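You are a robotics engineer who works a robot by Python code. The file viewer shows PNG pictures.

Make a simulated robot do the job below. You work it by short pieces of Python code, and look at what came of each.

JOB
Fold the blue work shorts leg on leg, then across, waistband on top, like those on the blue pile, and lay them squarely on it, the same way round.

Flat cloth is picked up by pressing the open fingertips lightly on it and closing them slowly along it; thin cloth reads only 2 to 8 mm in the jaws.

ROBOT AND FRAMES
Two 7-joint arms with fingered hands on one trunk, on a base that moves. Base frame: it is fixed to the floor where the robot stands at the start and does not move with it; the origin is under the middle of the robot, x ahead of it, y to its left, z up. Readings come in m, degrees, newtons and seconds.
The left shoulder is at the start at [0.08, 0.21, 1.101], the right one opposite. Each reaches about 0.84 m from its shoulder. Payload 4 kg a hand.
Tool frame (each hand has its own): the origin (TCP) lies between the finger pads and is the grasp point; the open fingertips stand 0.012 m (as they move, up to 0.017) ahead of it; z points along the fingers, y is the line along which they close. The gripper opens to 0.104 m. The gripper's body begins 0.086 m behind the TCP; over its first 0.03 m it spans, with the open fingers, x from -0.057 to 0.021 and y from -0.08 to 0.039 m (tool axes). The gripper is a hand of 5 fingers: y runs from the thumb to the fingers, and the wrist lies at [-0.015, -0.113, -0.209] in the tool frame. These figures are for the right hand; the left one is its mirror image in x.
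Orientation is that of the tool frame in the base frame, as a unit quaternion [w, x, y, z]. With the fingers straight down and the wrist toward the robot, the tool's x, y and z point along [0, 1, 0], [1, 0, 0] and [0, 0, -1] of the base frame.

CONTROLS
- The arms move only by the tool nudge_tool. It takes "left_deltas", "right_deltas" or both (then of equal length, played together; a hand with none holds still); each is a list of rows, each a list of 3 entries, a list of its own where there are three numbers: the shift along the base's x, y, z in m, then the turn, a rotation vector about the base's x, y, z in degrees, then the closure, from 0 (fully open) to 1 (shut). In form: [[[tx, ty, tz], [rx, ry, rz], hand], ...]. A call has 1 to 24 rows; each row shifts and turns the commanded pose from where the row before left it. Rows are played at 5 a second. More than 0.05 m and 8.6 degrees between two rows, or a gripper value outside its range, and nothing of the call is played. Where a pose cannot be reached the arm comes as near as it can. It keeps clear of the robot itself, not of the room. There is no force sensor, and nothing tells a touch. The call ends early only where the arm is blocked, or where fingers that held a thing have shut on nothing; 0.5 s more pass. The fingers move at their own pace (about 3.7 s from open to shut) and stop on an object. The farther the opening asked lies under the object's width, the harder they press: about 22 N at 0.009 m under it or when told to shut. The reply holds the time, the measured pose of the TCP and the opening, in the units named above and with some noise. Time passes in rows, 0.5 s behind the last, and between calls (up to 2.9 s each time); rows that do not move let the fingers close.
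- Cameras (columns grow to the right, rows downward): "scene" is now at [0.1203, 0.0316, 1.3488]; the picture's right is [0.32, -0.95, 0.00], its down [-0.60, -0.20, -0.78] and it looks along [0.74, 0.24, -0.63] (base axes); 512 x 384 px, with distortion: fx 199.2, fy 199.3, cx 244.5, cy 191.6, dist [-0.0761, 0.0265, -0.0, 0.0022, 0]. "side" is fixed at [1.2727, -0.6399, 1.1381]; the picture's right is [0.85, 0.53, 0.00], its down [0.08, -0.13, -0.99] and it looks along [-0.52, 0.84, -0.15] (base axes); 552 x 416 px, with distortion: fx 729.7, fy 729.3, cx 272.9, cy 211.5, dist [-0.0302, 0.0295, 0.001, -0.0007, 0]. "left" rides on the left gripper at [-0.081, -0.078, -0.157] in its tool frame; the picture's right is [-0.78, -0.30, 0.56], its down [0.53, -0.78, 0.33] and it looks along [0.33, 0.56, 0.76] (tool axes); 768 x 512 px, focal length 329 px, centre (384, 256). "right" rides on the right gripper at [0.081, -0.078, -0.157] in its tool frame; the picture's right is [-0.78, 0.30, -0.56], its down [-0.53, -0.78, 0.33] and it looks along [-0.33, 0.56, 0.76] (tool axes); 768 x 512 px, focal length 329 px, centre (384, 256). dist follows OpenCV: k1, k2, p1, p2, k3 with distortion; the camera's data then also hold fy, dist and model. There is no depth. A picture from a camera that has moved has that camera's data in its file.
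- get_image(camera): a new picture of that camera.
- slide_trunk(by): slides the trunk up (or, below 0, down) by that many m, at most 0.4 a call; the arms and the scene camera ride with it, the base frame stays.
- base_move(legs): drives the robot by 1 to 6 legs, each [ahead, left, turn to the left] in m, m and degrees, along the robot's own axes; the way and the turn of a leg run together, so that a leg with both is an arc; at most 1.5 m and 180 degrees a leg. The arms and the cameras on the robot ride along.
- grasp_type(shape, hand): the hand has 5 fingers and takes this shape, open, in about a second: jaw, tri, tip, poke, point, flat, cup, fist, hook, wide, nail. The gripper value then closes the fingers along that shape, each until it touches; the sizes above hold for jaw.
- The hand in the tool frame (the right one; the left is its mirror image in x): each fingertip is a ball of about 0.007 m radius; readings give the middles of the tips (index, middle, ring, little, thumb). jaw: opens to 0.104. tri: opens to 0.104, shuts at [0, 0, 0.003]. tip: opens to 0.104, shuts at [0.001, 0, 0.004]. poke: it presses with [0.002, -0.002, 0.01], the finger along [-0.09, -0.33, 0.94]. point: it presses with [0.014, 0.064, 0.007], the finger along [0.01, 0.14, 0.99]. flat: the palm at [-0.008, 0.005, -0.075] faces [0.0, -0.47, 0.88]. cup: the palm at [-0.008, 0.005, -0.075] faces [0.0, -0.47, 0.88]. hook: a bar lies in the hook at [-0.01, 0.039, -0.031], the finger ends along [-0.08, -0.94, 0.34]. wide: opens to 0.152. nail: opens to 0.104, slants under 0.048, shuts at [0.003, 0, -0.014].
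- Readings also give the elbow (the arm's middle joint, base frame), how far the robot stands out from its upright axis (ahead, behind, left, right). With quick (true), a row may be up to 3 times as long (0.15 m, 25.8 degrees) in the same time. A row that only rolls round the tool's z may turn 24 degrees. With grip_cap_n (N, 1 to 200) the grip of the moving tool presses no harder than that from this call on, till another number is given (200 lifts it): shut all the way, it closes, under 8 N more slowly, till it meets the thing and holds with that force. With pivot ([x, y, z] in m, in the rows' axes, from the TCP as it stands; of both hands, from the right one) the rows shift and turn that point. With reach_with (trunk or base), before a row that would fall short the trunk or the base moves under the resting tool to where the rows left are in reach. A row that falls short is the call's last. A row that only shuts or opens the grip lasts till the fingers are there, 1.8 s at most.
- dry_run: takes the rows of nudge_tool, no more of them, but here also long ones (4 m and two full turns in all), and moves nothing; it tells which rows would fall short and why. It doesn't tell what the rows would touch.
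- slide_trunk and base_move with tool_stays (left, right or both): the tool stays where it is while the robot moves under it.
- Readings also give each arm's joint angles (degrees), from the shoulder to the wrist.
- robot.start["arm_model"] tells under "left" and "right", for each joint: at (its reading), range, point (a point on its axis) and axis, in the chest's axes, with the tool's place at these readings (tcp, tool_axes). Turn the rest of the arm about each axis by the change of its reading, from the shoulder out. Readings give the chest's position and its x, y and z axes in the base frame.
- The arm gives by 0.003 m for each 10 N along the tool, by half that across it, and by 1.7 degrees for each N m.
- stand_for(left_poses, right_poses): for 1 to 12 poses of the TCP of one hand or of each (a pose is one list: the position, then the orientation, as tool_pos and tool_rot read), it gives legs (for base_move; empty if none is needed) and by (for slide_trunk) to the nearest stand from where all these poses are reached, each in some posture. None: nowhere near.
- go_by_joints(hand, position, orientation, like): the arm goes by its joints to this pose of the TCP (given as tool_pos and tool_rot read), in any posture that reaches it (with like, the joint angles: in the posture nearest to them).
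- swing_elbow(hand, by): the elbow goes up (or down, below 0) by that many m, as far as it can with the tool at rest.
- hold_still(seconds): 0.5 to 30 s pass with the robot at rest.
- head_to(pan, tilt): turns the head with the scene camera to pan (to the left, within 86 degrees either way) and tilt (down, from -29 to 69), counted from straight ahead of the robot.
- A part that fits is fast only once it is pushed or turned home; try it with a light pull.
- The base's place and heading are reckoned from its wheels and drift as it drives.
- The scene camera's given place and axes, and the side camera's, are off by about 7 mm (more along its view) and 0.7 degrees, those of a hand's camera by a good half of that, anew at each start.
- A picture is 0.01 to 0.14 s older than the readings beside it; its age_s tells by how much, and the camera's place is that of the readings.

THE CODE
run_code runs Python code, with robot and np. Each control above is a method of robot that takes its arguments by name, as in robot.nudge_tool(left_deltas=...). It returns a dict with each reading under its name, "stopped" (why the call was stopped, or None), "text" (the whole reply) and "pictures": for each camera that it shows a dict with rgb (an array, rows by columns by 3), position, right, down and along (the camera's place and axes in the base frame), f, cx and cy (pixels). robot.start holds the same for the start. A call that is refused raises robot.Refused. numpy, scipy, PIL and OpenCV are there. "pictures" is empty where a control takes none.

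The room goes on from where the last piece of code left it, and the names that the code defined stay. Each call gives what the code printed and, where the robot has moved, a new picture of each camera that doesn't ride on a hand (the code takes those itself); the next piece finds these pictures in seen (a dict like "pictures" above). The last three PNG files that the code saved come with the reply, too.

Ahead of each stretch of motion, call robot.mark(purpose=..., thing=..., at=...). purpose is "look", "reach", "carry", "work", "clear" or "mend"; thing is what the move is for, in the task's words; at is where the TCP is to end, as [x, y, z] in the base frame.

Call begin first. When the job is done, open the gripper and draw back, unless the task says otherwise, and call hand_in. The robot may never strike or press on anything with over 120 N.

Request:
begin()

```text
The code runs in /workdir/runs/start0.
clock: 0.0
left_tool_pos: [0.3703, 0.3854, 1.0121]
left_tool_rot: [0.0, 0.707, 0.707, -0.001]
left_width: 0.1037
left_shape: jaw
left_fingertips: [[-0.0053, 0.0583, 0.0024], [0.0108, 0.0594, 0.0036], [0.028, 0.06, 0.0003], [0.0437, 0.0565, -0.0189], [0.0002, -0.0586, 0.0019]]
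left_joint angles: [-100.5, -66.5, 145.3, 115.9, 72.5, -112.9, 12.5]
left_elbow: [0.118, 0.476, 0.967]
right_tool_pos: [0.5349, 0.0213, 0.9945]
right_tool_rot: [0.0, 0.707, 0.707, -0.001]
right_width: 0.1037
right_shape: jaw
right_fingertips: [[0.0055, 0.0577, 0.0029], [-0.0107, 0.0593, 0.0041], [-0.029, 0.0588, 0.0002], [-0.0431, 0.0565, -0.0187], [0.0001, -0.0597, 0.0019]]
right_joint angles: [-58.4, 70.4, 38.9, 85.2, -54.4, -97.6, -2.3]
right_elbow: [0.215, 0.033, 0.986]
trunk travel left (down, up): [-0.476, 0.364]
robot x, y, heading: [-0.002, 0.0002, -0.1]
stands out: [0.61, 0.27, 0.54, 0.3]
chest position: [0.0023, 0.002, 1.1011]
chest axes: [[1.0, 0.0, -0.0021], [0.0, 1.0, -0.0019], [0.0021, 0.0019, 1.0]]
head pan, tilt: [18.4, 38.8]
at 0 s; pictures: scene, side
```

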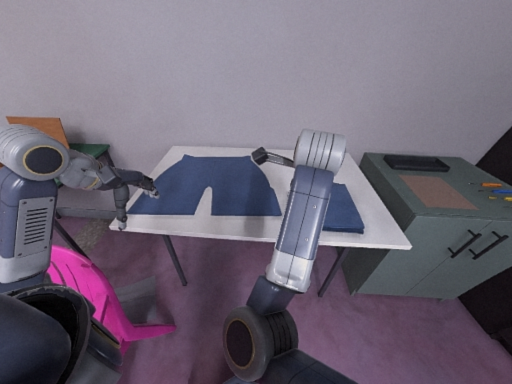

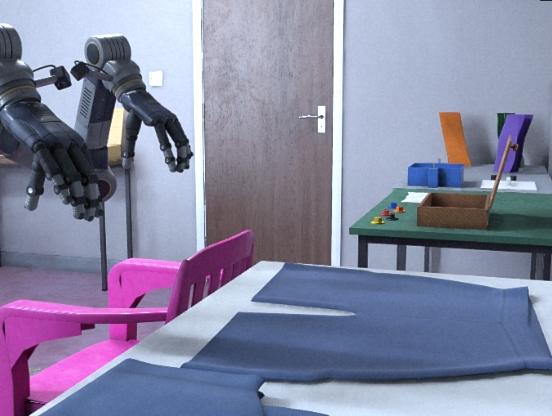

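```python
import numpy as np, cv2, json
from PIL import Image
st=robot.start
print([k for k in st.keys()])
for k,v in st['pictures'].items():
    print(k,{a:(b if a!='rgb' else b.shape) for a,b in v.items()})
print(st['arm_model'])
P={}
for c in ['scene','side','left','right']:
    r=robot.get_image(camera=c)
    P[c]=r['pictures'][c]
    print(c,{a:(b if a!='rgb' else b.shape) for a,b in P[c].items()})
Image.fromarray(P['scene']['rgb']).resize((1536,1152),Image.BICUBIC).save('scene.png')
Image.fromarray(P['left']['rgb']).save('left.png')
Image.fromarray(P['right']['rgb']).save('right.png')
```

```text
['stopped', 'text', 'clock', 'left_tool_pos', 'left_tool_rot', 'left_width', 'left_shape', 'left_fingertips', 'left_joint angles', 'left_elbow', 'right_tool_pos', 'right_tool_rot', 'right_width', 'right_shape', 'right_fingertips', 'right_joint angles', 'right_elbow', 'trunk travel left (down, up)', 'robot x, y, heading', 'stands out', 'chest position', 'chest axes', 'head pan, tilt', 'pictures', 'arm_model']
scene {'position': array([0.1203, 0.0316, 1.3488]), 'right': array([ 0.3151, -0.949 ,  0.0011]), 'down': array([-0.596 , -0.1988, -0.7779]), 'along': array([ 0.7385,  0.2445, -0.6283]), 'f': 199.2, 'cx': 244.5, 'cy': 191.6, 'fy': 199.3, 'dist': array([-0.0761,  0.0265, -0.    ,  0.0022,  0.    ]), 'model': 'radial', 'age_s': 0.025, 'rgb': (384, 512, 3)}
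right {'position': array([0.4577, 0.1028, 1.1508]), 'right': array([ 0.2972, -0.7748,  0.5581]), 'down': array([-0.7781, -0.5352, -0.3288]), 'along': array([ 0.5535, -0.3365, -0.7618]), 'f': 328.8, 'cx': 384.0, 'cy': 256.0, 'age_s': 0.048, 'rgb': (512, 768, 3)}
left {'position': array([0.2922, 0.3051, 1.1689]), 'right': array([-0.2979, -0.7772, -0.5543]), 'down': array([-0.7779,  0.5342, -0.3308]), 'along': array([ 0.5532,  0.3327, -0.7637]), 'f': 328.8, 'cx': 384.0, 'cy': 256.0, 'age_s': 0.033, 'rgb': (512, 768, 3)}
side {'position': array([ 1.2727, -0.6399,  1.1381]), 'right': array([0.848 , 0.5299, 0.    ]), 'down': array([ 0.0802, -0.1283, -0.9885]), 'along': array([-0.5238,  0.8383, -0.1513]), 'f': 729.7, 'cx': 272.9, 'cy': 211.5, 'fy': 729.3, 'dist': array([-0.0302,  0.0295,  0.001 , -0.0007,  0.    ]), 'model': 'radial', 'age_s': 0.03, 'rgb': (416, 552, 3)}
{'left': {'at': [-100.54, -66.54, 145.28, 115.94, 72.52, -112.9, 12.46], 'range': [[-107.0, 107.0], [-66.0, 124.0], [-147.0, 147.0], [2.0, 147.0], [-164.0, 164.0], [-115.0, 115.0], [-172.0, 172.0]], 'point': [[0.0776, 0.2078, 0.0706], [0.0777, 0.208, 0.0006], [0.0929, 0.2892, -0.035], [0.1159, 0.4744, -0.1333], [0.1538, 0.437, -0.0509], [0.2521, 0.3962, 0.1231], [0.2944, 0.3963, 0.0673]], 'axis': [[-0.0021, -0.0019, 1.0], [-0.9831, 0.1829, -0.0017], [-0.1686, -0.9026, 0.3961], [0.7677, -0.3723, -0.5216], [-0.4822, 0.2004, -0.8528], [-0.1719, -0.9762, -0.1322], [-0.6037, -0.0017, 0.7972]], 'slides': [False, False, False, False, False, False, False], 'tcp': [0.3661, 0.3816, -0.0859], 'tool_axes': [[-0.0001, 1.0, 0.002], [1.0, 0.0001, 0.0023], [0.0023, 0.002, -1.0]]}, 'right': {'at': [-58.37, 70.44, 38.89, 85.22, -54.37, -97.64, -2.33], 'range': [[-107.0, 107.0], [-66.0, 124.0], [-147.0, 147.0], [2.0, 147.0], [-164.0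, 164.0], [-115.0, 115.0], [-172.0, 172.0]], 'point': [[0.0776, -0.2122, 0.0699], [0.0777, -0.212, -0.0001], [0.1222, -0.1398, -0.03], [0.2128, 0.031, -0.1145], [0.272, 0.0108, -0.039], [0.4166, 0.0024, 0.1046], [0.4589, 0.0024, 0.0489]], 'axis': [[0.0021, 0.0019, -1.0], [0.8515, -0.5244, 0.0008], [0.4949, 0.8029, -0.3323], [0.5537, -0.5861, -0.5915], [0.7086, -0.0414, 0.7044], [-0.0328, -0.9991, -0.0257], [0.6043, 0.0007, -0.7967]], 'slides': [False, False, False, False, False, False, False], 'tcp': [0.5307, 0.0176, -0.1042], 'tool_axes': [[0.0004, 1.0, 0.0012], [1.0, -0.0004, 0.0032], [0.0032, 0.0012, -1.0]]}}
scene {'position': array([0.1203, 0.0316, 1.3488]), 'right': array([ 0.3151, -0.949 ,  0.0011]), 'down': array([-0.596 , -0.1988, -0.7779]), 'along': array([ 0.7385,  0.2445, -0.6283]), 'f': 199.2, 'cx': 244.5, 'cy': 191.6, 'fy': 199.3, 'dist': array([-0.0761,  0.0265, -0.    ,  0.0022,  0.    ]), 'model': 'radial', 'age_s': 0.025, 'rgb': (384, 512, 3)}
side {'position': array([ 1.2727, -0.6399,  1.1381]), 'right': array([0.848 , 0.5299, 0.    ]), 'down': array([ 0.0802, -0.1283, -0.9885]), 'along': array([-0.5238,  0.8383, -0.1513]), 'f': 729.7, 'cx': 272.9, 'cy': 211.5, 'fy': 729.3, 'dist': array([-0.0302,  0.0295,  0.001 , -0.0007,  0.    ]), 'model': 'radial', 'age_s': 0.03, 'rgb': (416, 552, 3)}
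left {'position': array([0.2922, 0.3051, 1.1689]), 'right': array([-0.2979, -0.7772, -0.5543]), 'down': array([-0.7779,  0.5342, -0.3308]), 'along': array([ 0.5532,  0.3327, -0.7637]), 'f': 328.8, 'cx': 384.0, 'cy': 256.0, 'age_s': 0.033, 'rgb': (512, 768, 3)}
right {'position': array([0.4577, 0.1028, 1.1508]), 'right': array([ 0.2972, -0.7748,  0.5581]), 'down': array([-0.7781, -0.5352, -0.3288]), 'along': array([ 0.5535, -0.3365, -0.7618]), 'f': 328.8, 'cx': 384.0, 'cy': 256.0, 'age_s': 0.048, 'rgb': (512, 768, 3)}
at 0 s; pictures: scene.png, left.png, right.png
```

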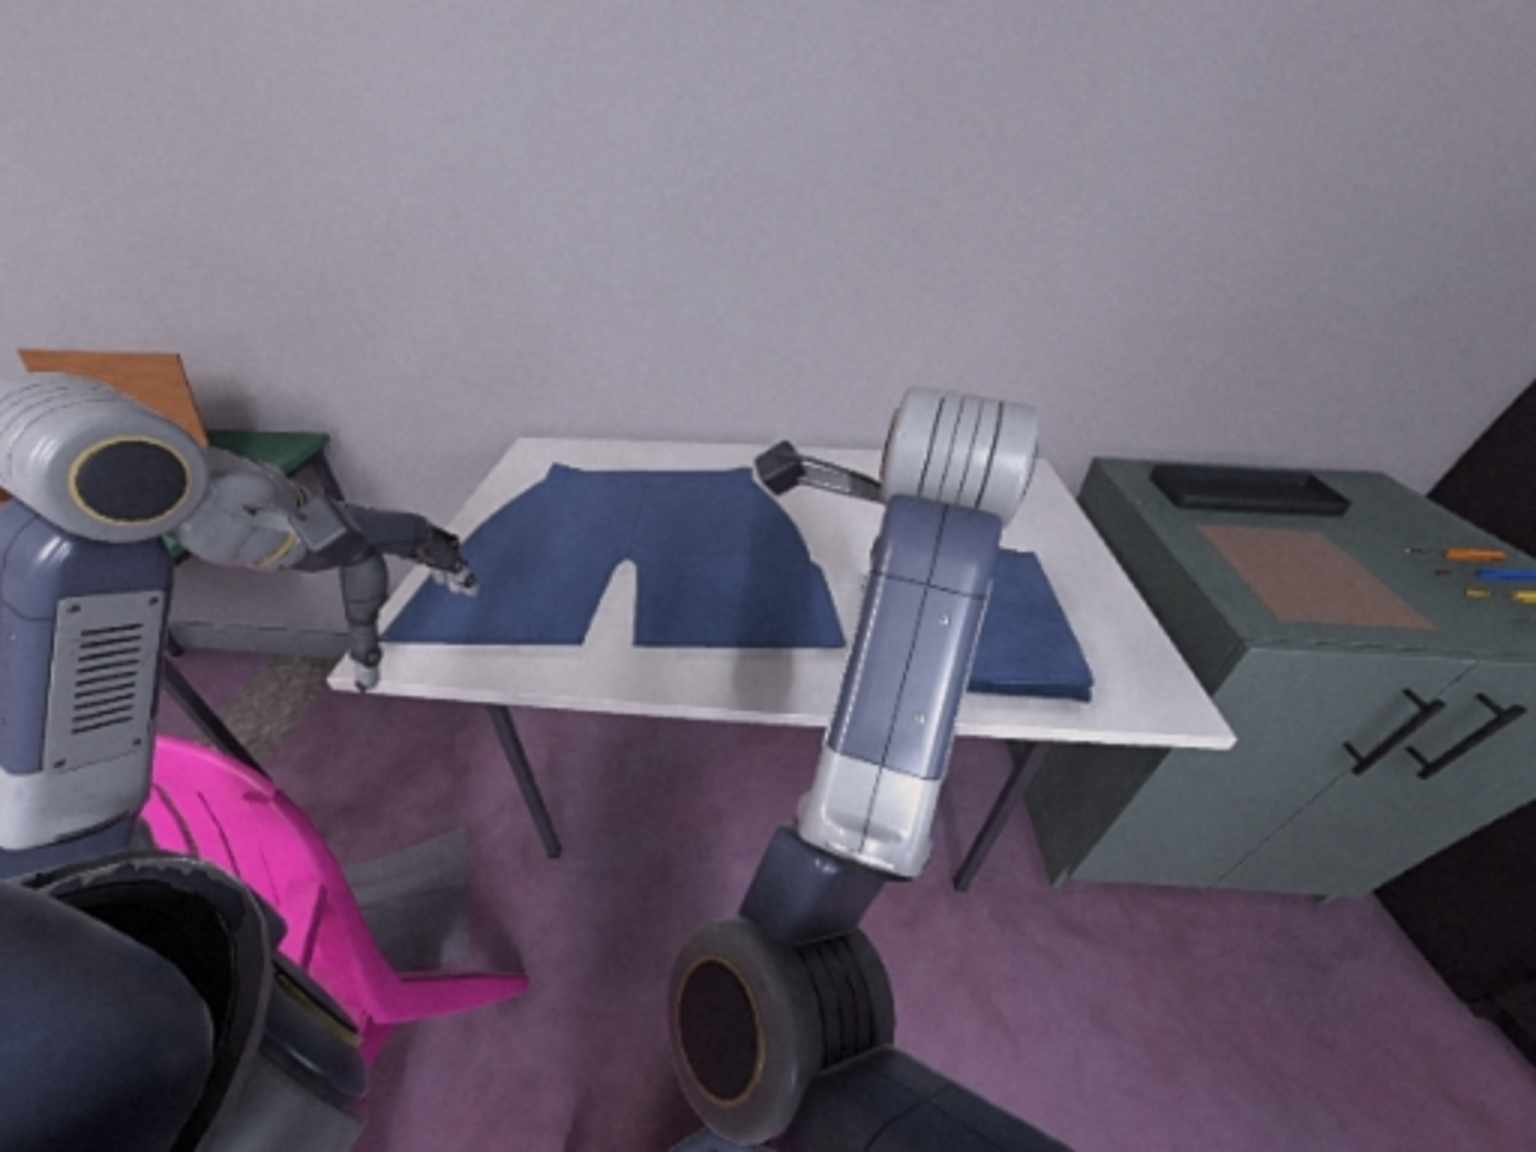

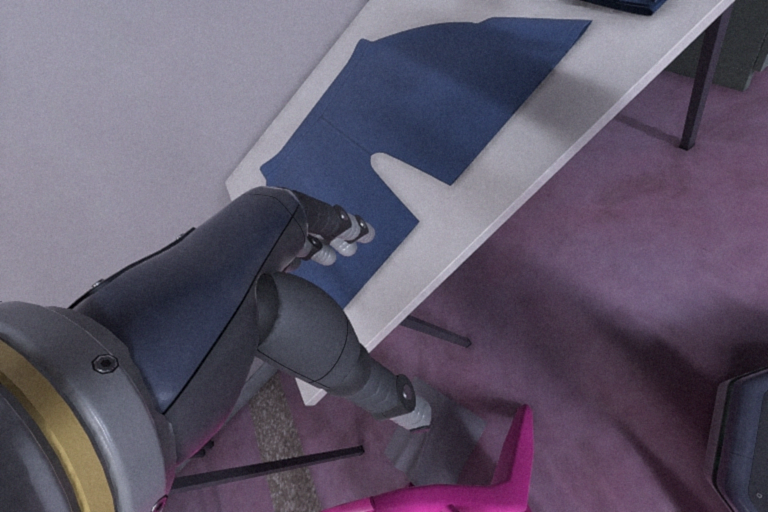

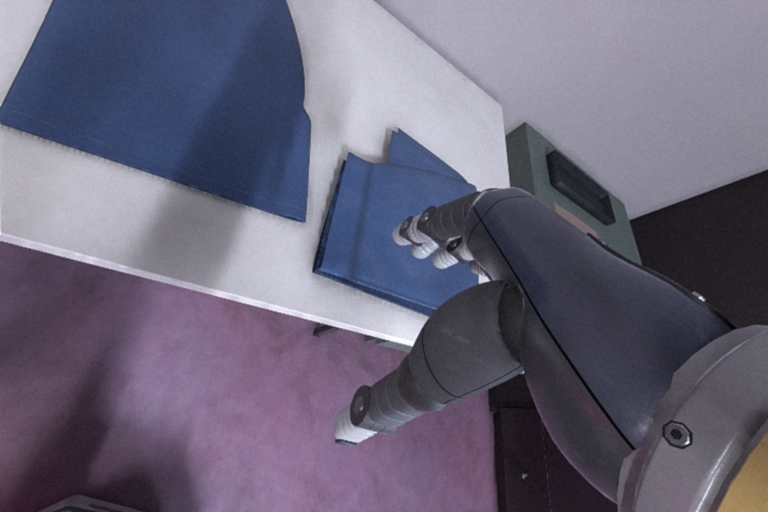

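```python
def ray(p,u,v):
    fx=p['f'];fy=p.get('fy',fx)
    if 'dist' in p and p['dist'] is not None:
        K=np.array([[fx,0,p['cx']],[0,fy,p['cy']],[0,0,1]])
        x,y=cv2.undistortPointsIter(np.array([[[u,v]]],float),K,np.array(p['dist'],float),None,None,(cv2.TERM_CRITERIA_COUNT|cv2.TERM_CRITERIA_EPS,50,1e-9))[0,0]
    else:
        x=(u-p['cx'])/fx;y=(v-p['cy'])/fy
    d=np.array(p['along'])+x*np.array(p['right'])+y*np.array(p['down'])
    return np.array(p['position']),d/np.linalg.norm(d)
def onz(p,u,v,z):
    o,d=ray(p,u,v);return o+d*(z-o[2])/d[2]
def proj(p,X):
    X=np.atleast_2d(np.array(X,float))-np.array(p['position'])
    zz=X@np.array(p['along']);x=X@np.array(p['right'])/zz;y=X@np.array(p['down'])/zz
    if 'dist' in p and p['dist'] is not None:
        k1,k2,p1,p2,k3=p['dist'];r2=x*x+y*y;f=1+k1*r2+k2*r2**2+k3*r2**3
        x,y=x*f+2*p1*x*y+p2*(r2+2*x*x),y*f+p1*(r2+2*y*y)+2*p2*x*y
    uv=np.stack([p['f']*x+p['cx'],p.get('fy',p['f'])*y+p['cy']],-1)
    uv[zz<=0.01]=-1e4
    return uv
def tri(obs):
    A=np.zeros((3,3));b=np.zeros(3);R=[]
    for p,u,v in obs:
        o,d=ray(p,u,v);M=np.eye(3)-np.outer(d,d);A+=M;b+=M@o;R.append((o,M))
    X=np.linalg.solve(A,b)
    return X,[round(float(np.linalg.norm(M@(X-o))),4) for o,M in R]
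def crop(p,x0,y0,x1,y1,s,name,gain=1.0,grid=0):
    im=p['rgb'][y0:y1,x0:x1].astype(float)*gain
    im=cv2.resize(np.clip(im,0,255).astype(np.uint8),None,fx=s,fy=s,interpolation=cv2.INTER_CUBIC)
    if grid:
        for x in range((x0//grid+1)*grid,x1,grid):
            X=int((x-x0+.5)*s);cv2.line(im,(X,0),(X,8),(255,255,0),1);cv2.putText(im,str(x),(X-12,20),0,0.4,(255,255,0),1)
        for y in range((y0//grid+1)*grid,y1,grid):
            Y=int((y-y0+.5)*s);cv2.line(im,(0,Y),(8,Y),(255,255,0),1);cv2.putText(im,str(y),(10,Y+4),0,0.4,(255,255,0),1)
    Image.fromarray(im).save(name)
def avg(cam,n=6):
    ps=[robot.get_image(camera=cam)['pictures'][cam] for i in range(n)]
    p=dict(ps[-1]);p['rgb']=np.mean([q['rgb'].astype(float) for q in ps],0).round().astype(np.uint8);return p
P={c:avg(c) for c in ['scene','side','left','right']}
P0=dict(P)
crop(P['right'],280,100,520,350,5,'a.png',1.4,20)
crop(P['side'],0,230,552,416,3,'b.png',1.2,20)
crop(P['left'],220,0,700,330,3,'c.png',1.4,20)
```

```text
at 0 s; pictures: a.png, b.png, c.png
```

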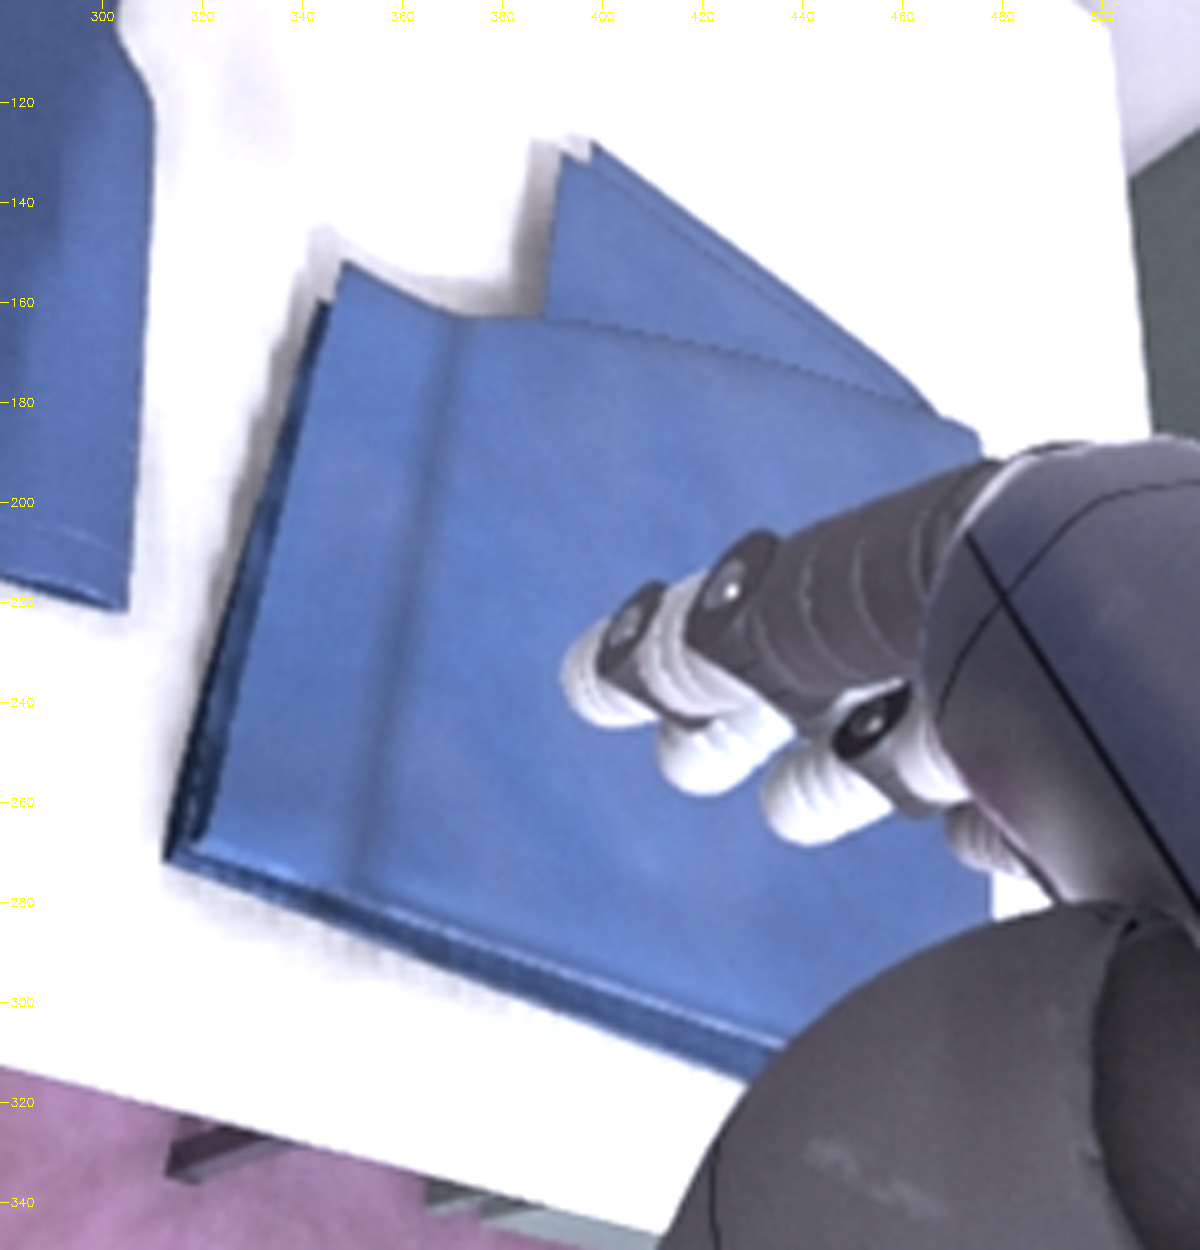

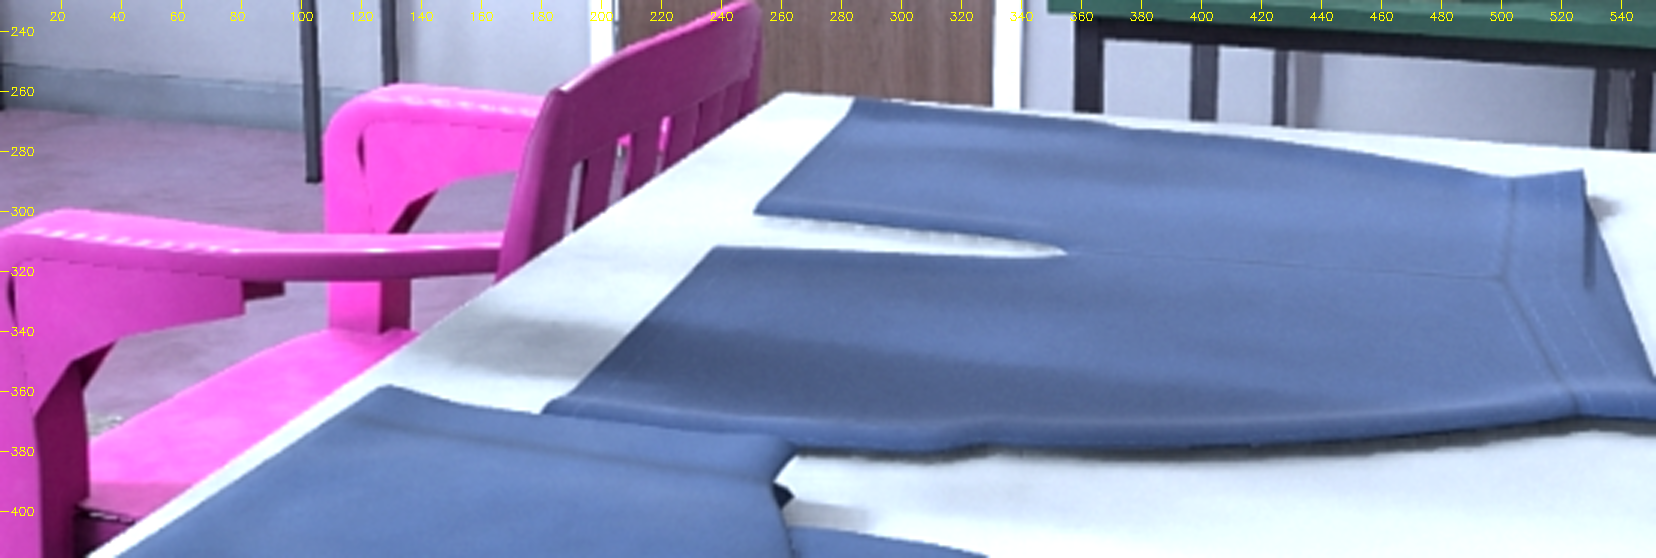

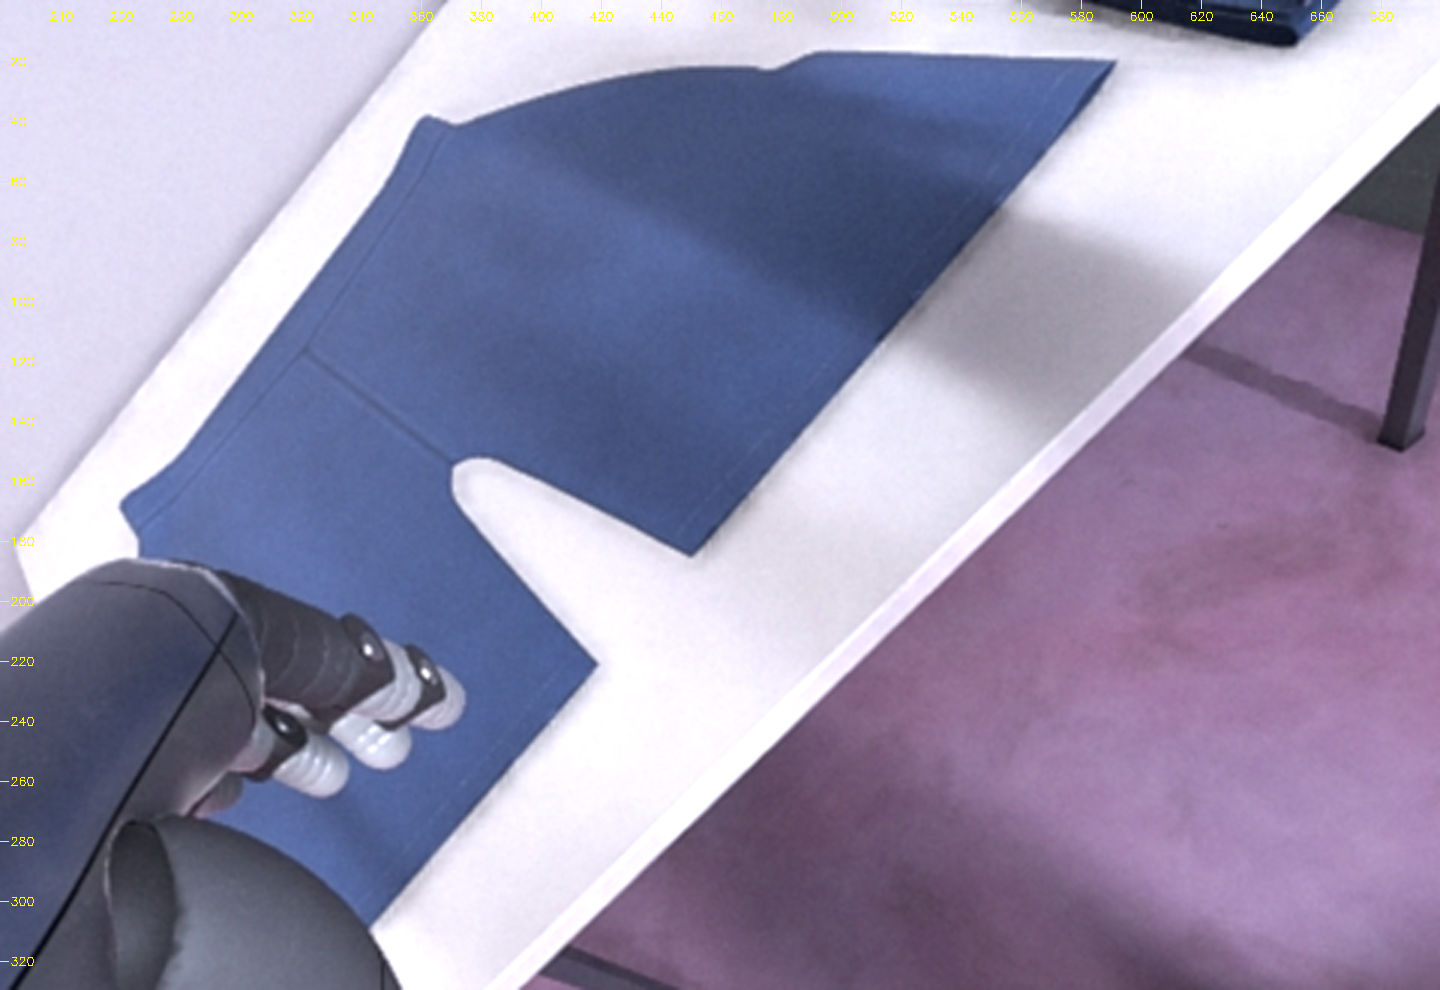

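```python
S,D,L,R=P['scene'],P['side'],P['left'],P['right']
crop(S,100,135,420,260,5,'a.png',1.2,10)
print('R hem outer',tri([(L,591.5,20),(R,305,221.5),(S,281.5,215.5)]))
print('R hem outer LR',tri([(L,591.5,20),(R,305,221.5)]))
print('R hem inner',tri([(L,450,184.5),(R,0,124),(S,211,215),(D,238,311.5)]))
print('R hem inner',tri([(L,450,184.5),(S,211,215),(D,238,311.5)]))
print('L hem inner',tri([(L,418.5,220.5),(S,193.5,214.5),(D,250.5,300)]))
print('L hem outer',tri([(S,126,213.5),(D,284,262)]))
print('crotch',tri([(L,370.5,154),(S,209,186),(D,356,314)]))
print('L waist',tri([(L,259.5,168),(S,184,154),(D,527.5,286.5)]))
print('table NL',tri([(L,306,404),(S,109,226),(D,260,260.5)]))
print('table FL',tri([(L,225,181),(S,173,145.5)]))
print('table FR',tri([(R,502,105),(S,347,153)]))
print('pile waist near',tri([(R,317,268),(D,127,357.5)]))
print('pile waist far',tri([(R,348,151.5),(D,266,378)]))
```

```text
R hem outer (array([0.70035985, 0.0644441 , 0.77771283]), [0.0029, 0.0027, 0.0047])
R hem outer LR (array([0.70359015, 0.06266315, 0.77715423]), [0.0014, 0.0014])
R hem inner (array([0.60230321, 0.328778  , 0.78847057]), [0.0057, 0.0047, 0.0027, 0.003])
R hem inner (array([0.6004388 , 0.33036653, 0.78947244]), [0.0049, 0.0026, 0.0024])
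L hem inner (array([0.58021981, 0.39611342, 0.79027105]), [0.0035, 0.0024, 0.0012])
L hem outer (array([0.49053467, 0.65375008, 0.79660252]), [0.0023, 0.0023])
crotch (array([0.77086016, 0.42258776, 0.78744667]), [0.0023, 0.0027, 0.0004])
L waist (array([0.98423345, 0.68836031, 0.80194114]), [0.0013, 0.0022, 0.0035])
table NL (array([0.42094981, 0.67132083, 0.79040746]), [0.0037, 0.0031, 0.0007])
table FL (array([1.0773115 , 0.83111486, 0.79073704]), [0.0012, 0.0012])
table FR (array([ 1.34389601, -0.22140982,  0.78705494]), [0.0061, 0.0061])
pile waist near (array([0.63563555, 0.02587684, 0.80937479]), [0.001, 0.001])
pile waist far (array([0.82362441, 0.06373454, 0.80828203]), [0.0003, 0.0003])
at 0 s; pictures: a.png
```

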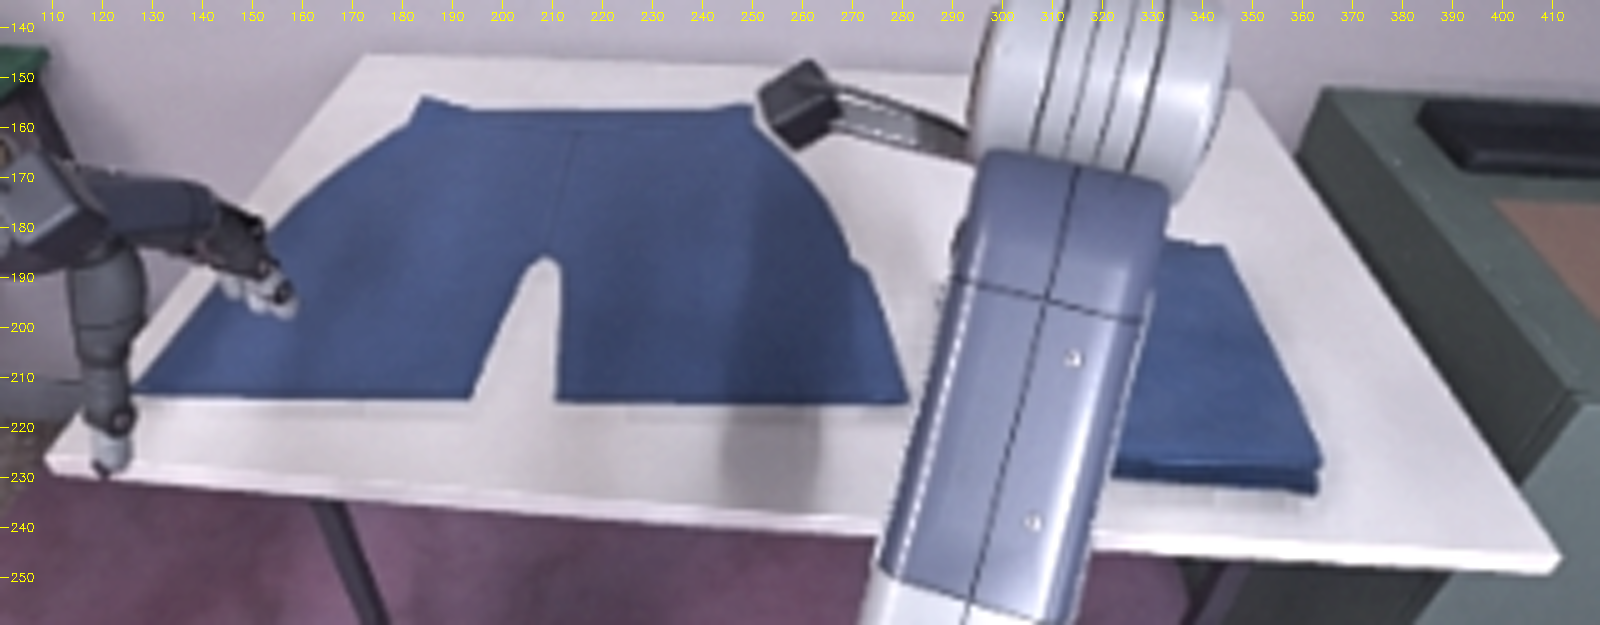

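```python
def ortho(p,z,xr=(0.35,1.35),yr=(-0.55,0.9),res=0.001,gain=1.2,grid=0.1):
    xs=np.arange(xr[1],xr[0],-res);ys=np.arange(yr[1],yr[0],-res)
    X,Y=np.meshgrid(xs,ys,indexing='ij')
    uv=proj(p,np.stack([X.ravel(),Y.ravel(),np.full(X.size,z)],-1)).astype(np.float32)
    im=cv2.remap(p['rgb'],uv[:,0].reshape(X.shape),uv[:,1].reshape(X.shape),cv2.INTER_CUBIC)
    im=np.clip(im*gain,0,255).astype(np.uint8)
    if grid:
        ov=im.copy()
        for x in np.arange(np.ceil(xr[0]/grid)*grid,xr[1],grid):
            r=int(round((xr[1]-x)/res));cv2.line(ov,(0,r),(im.shape[1],r),(255,255,0),1);cv2.putText(im,'%.2f'%x,(2,r-2),0,0.45,(255,60,0),1);cv2.putText(ov,'%.2f'%x,(2,r-2),0,0.45,(255,60,0),1)
        for y in np.arange(np.ceil(yr[0]/grid)*grid,yr[1],grid):
            c=int(round((yr[1]-y)/res));cv2.line(ov,(c,0),(c,im.shape[0]),(255,255,0),1);cv2.putText(im,'%.2f'%y,(c+2,12),0,0.45,(255,60,0),1);cv2.putText(ov,'%.2f'%y,(c+2,12),0,0.45,(255,60,0),1)
        im=cv2.addWeighted(im,0.7,ov,0.3,0)
    return im
for n,p in [('a',S),('b',L),('c',R)]:
    Image.fromarray(ortho(p,0.785)).save(n+'.png')
```

```text
at 0 s; pictures: a.png, b.png, c.png
```

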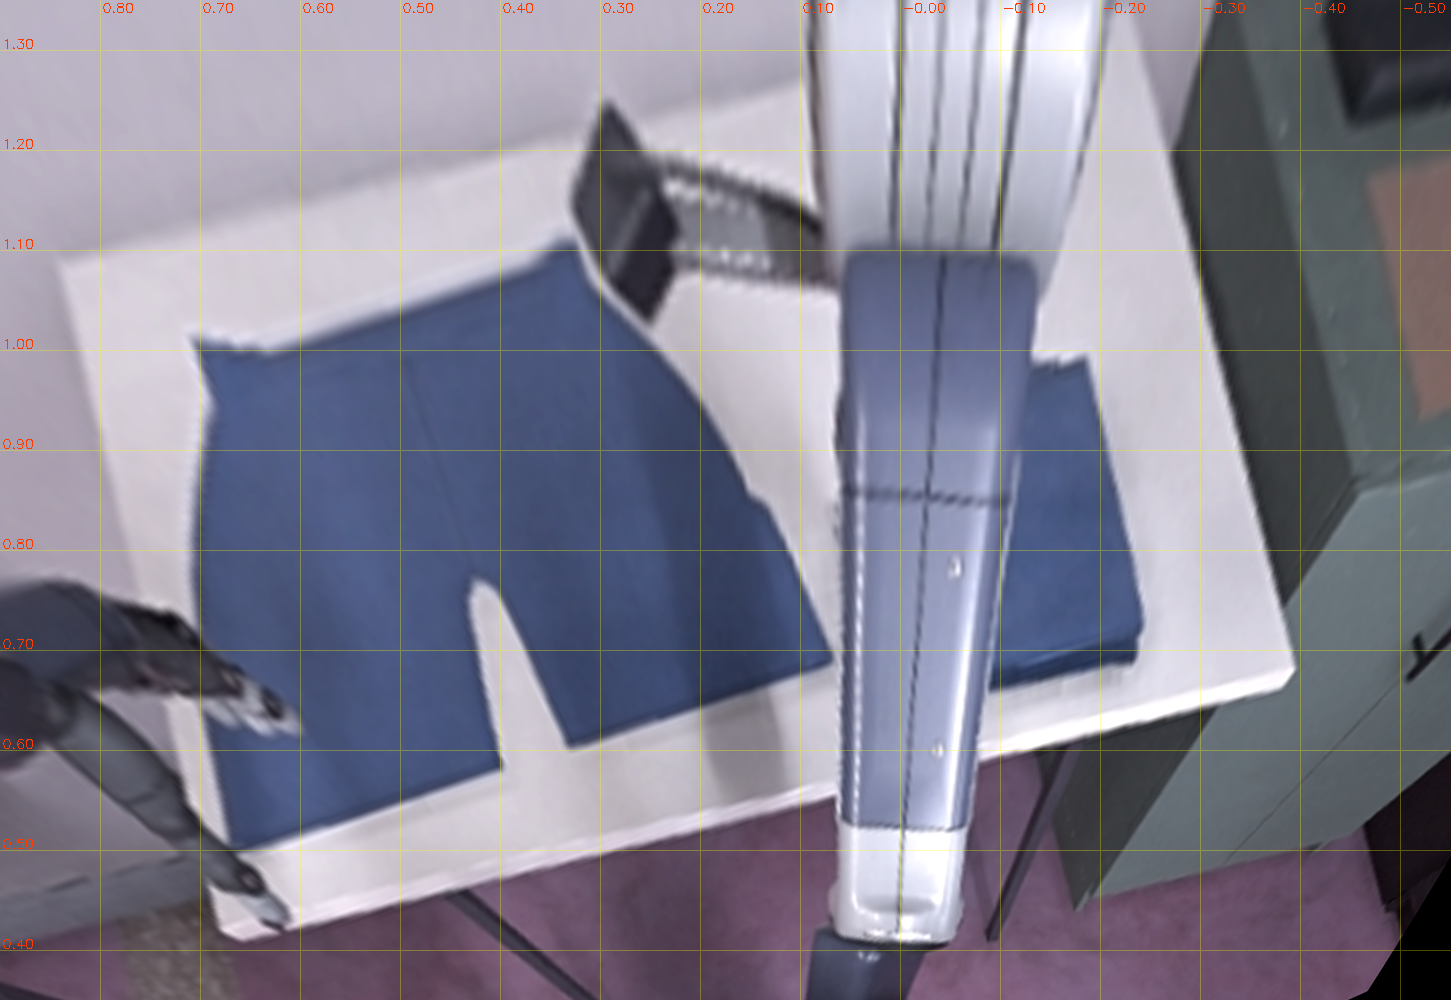

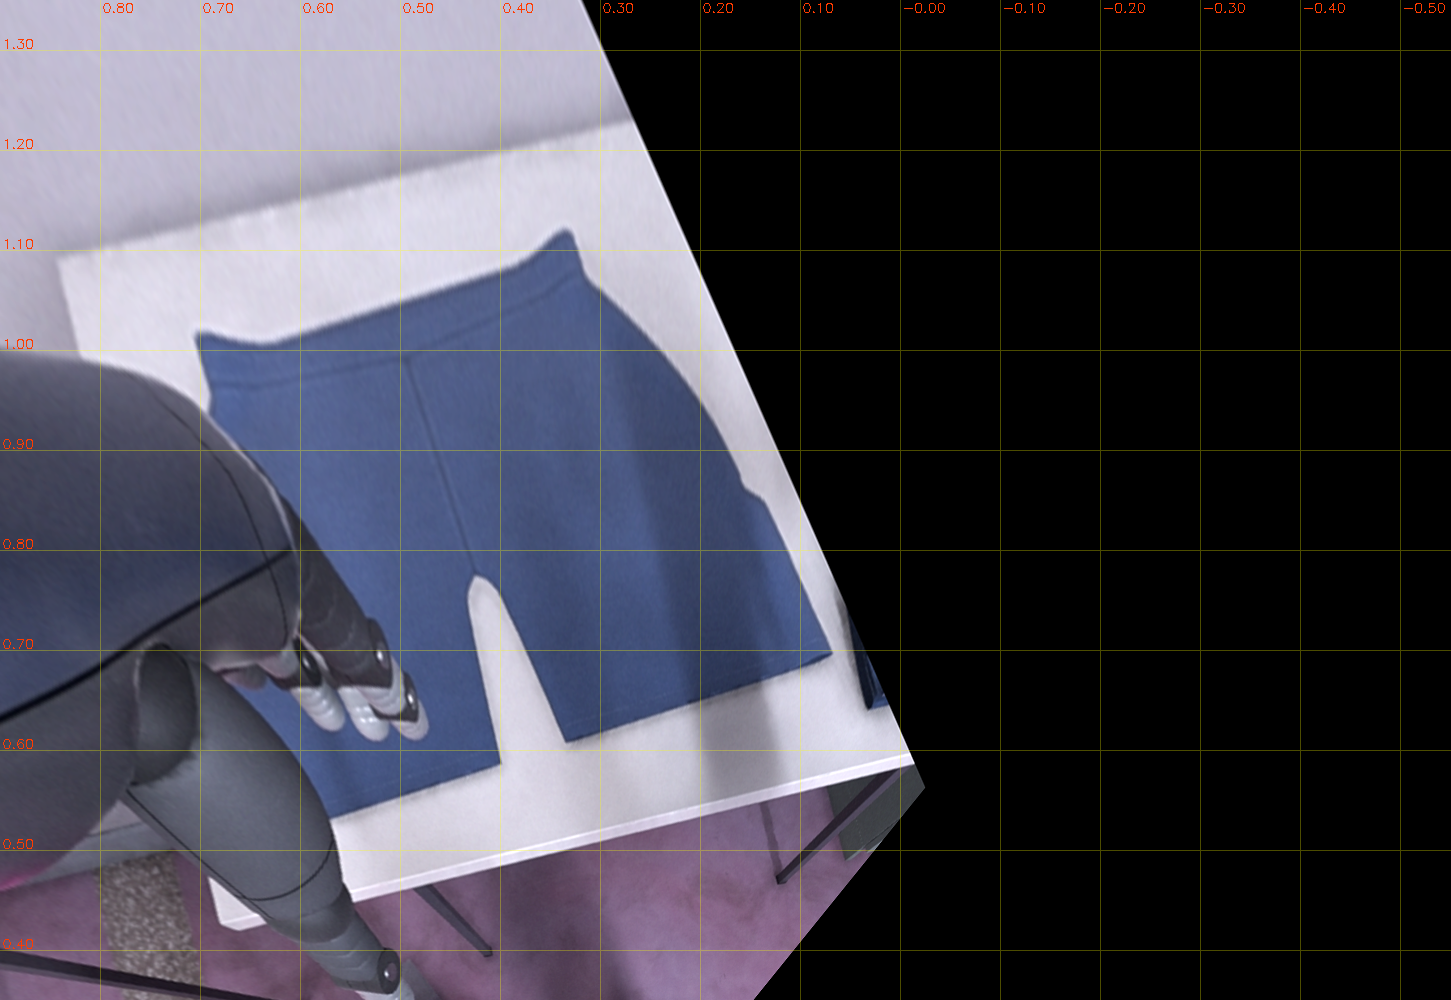

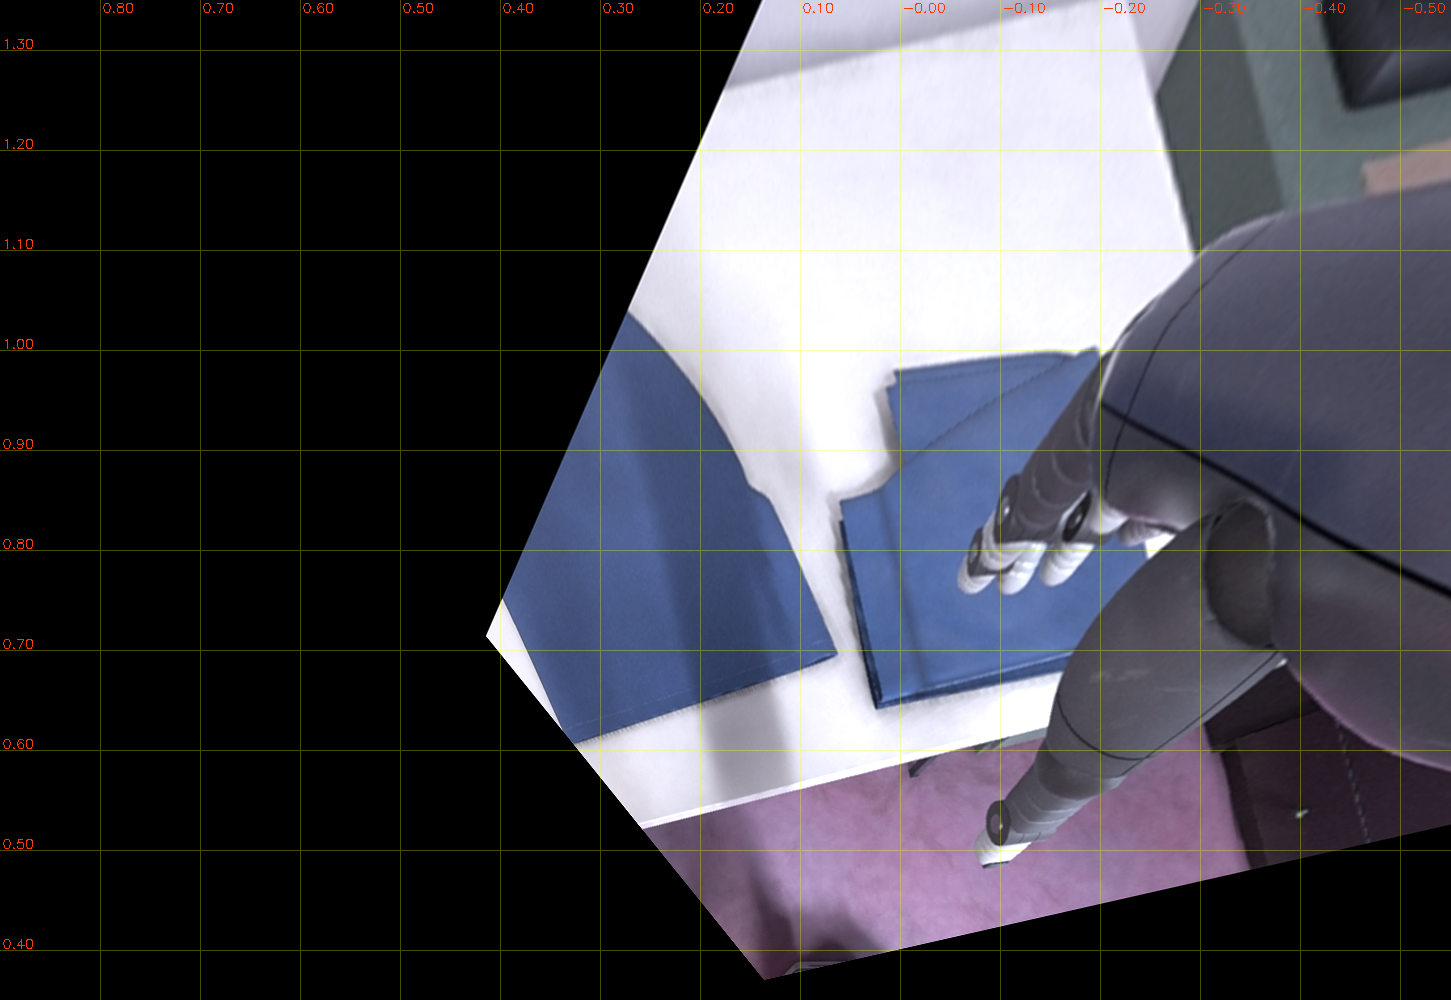

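```python
Image.fromarray(np.hstack([ortho(S,0.0,xr=(-0.5,1.6),yr=(-1.0,1.6),res=0.003,gain=1.5,grid=0.2),ortho(L,0.0,xr=(-0.5,1.6),yr=(-1.0,1.6),res=0.003,gain=1.5,grid=0.2)])).save('a.png')
crop(S,0,200,260,384,5,'b.png',1.3,10)
crop(L,200,300,768,512,2.5,'c.png',1.5,20)
print('leg L',tri([(S,185,285),(L,469,344)]))
print('leg R',tri([(S,320,296),(L,686,149)]))
print('chair leg',tri([(S,175,328),(L,526,405)]))
print(robot.start['text'])
```

```text
leg L (array([ 0.61415429,  0.63840652, -0.0350685 ]), [0.0024, 0.0024])
leg R (array([ 0.85337745, -0.28155026, -0.06534577]), [0.0029, 0.0029])
chair leg (array([ 0.36365133,  0.56458938, -0.06513664]), [0.0067, 0.0067])
clock: 0.0
left_tool_pos: [0.3703, 0.3854, 1.0121]
left_tool_rot: [0.0, 0.707, 0.707, -0.001]
left_width: 0.1037
left_shape: jaw
left_fingertips: [[-0.0053, 0.0583, 0.0024], [0.0108, 0.0594, 0.0036], [0.028, 0.06, 0.0003], [0.0437, 0.0565, -0.0189], [0.0002, -0.0586, 0.0019]]
left_joint angles: [-100.5, -66.5, 145.3, 115.9, 72.5, -112.9, 12.5]
left_elbow: [0.118, 0.476, 0.967]
right_tool_pos: [0.5349, 0.0213, 0.9945]
right_tool_rot: [0.0, 0.707, 0.707, -0.001]
right_width: 0.1037
right_shape: jaw
right_fingertips: [[0.0055, 0.0577, 0.0029], [-0.0107, 0.0593, 0.0041], [-0.029, 0.0588, 0.0002], [-0.0431, 0.0565, -0.0187], [0.0001, -0.0597, 0.0019]]
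right_joint angles: [-58.4, 70.4, 38.9, 85.2, -54.4, -97.6, -2.3]
right_elbow: [0.215, 0.033, 0.986]
trunk travel left (down, up): [-0.476, 0.364]
robot x, y, heading: [-0.002, 0.0002, -0.1]
stands out: [0.61, 0.27, 0.54, 0.3]
chest position: [0.0023, 0.002, 1.1011]
chest axes: [[1.0, 0.0, -0.0021], [0.0, 1.0, -0.0019], [0.0021, 0.0019, 1.0]]
head pan, tilt: [18.4, 38.8]
at 0 s; pictures: a.png, b.png, c.png
```

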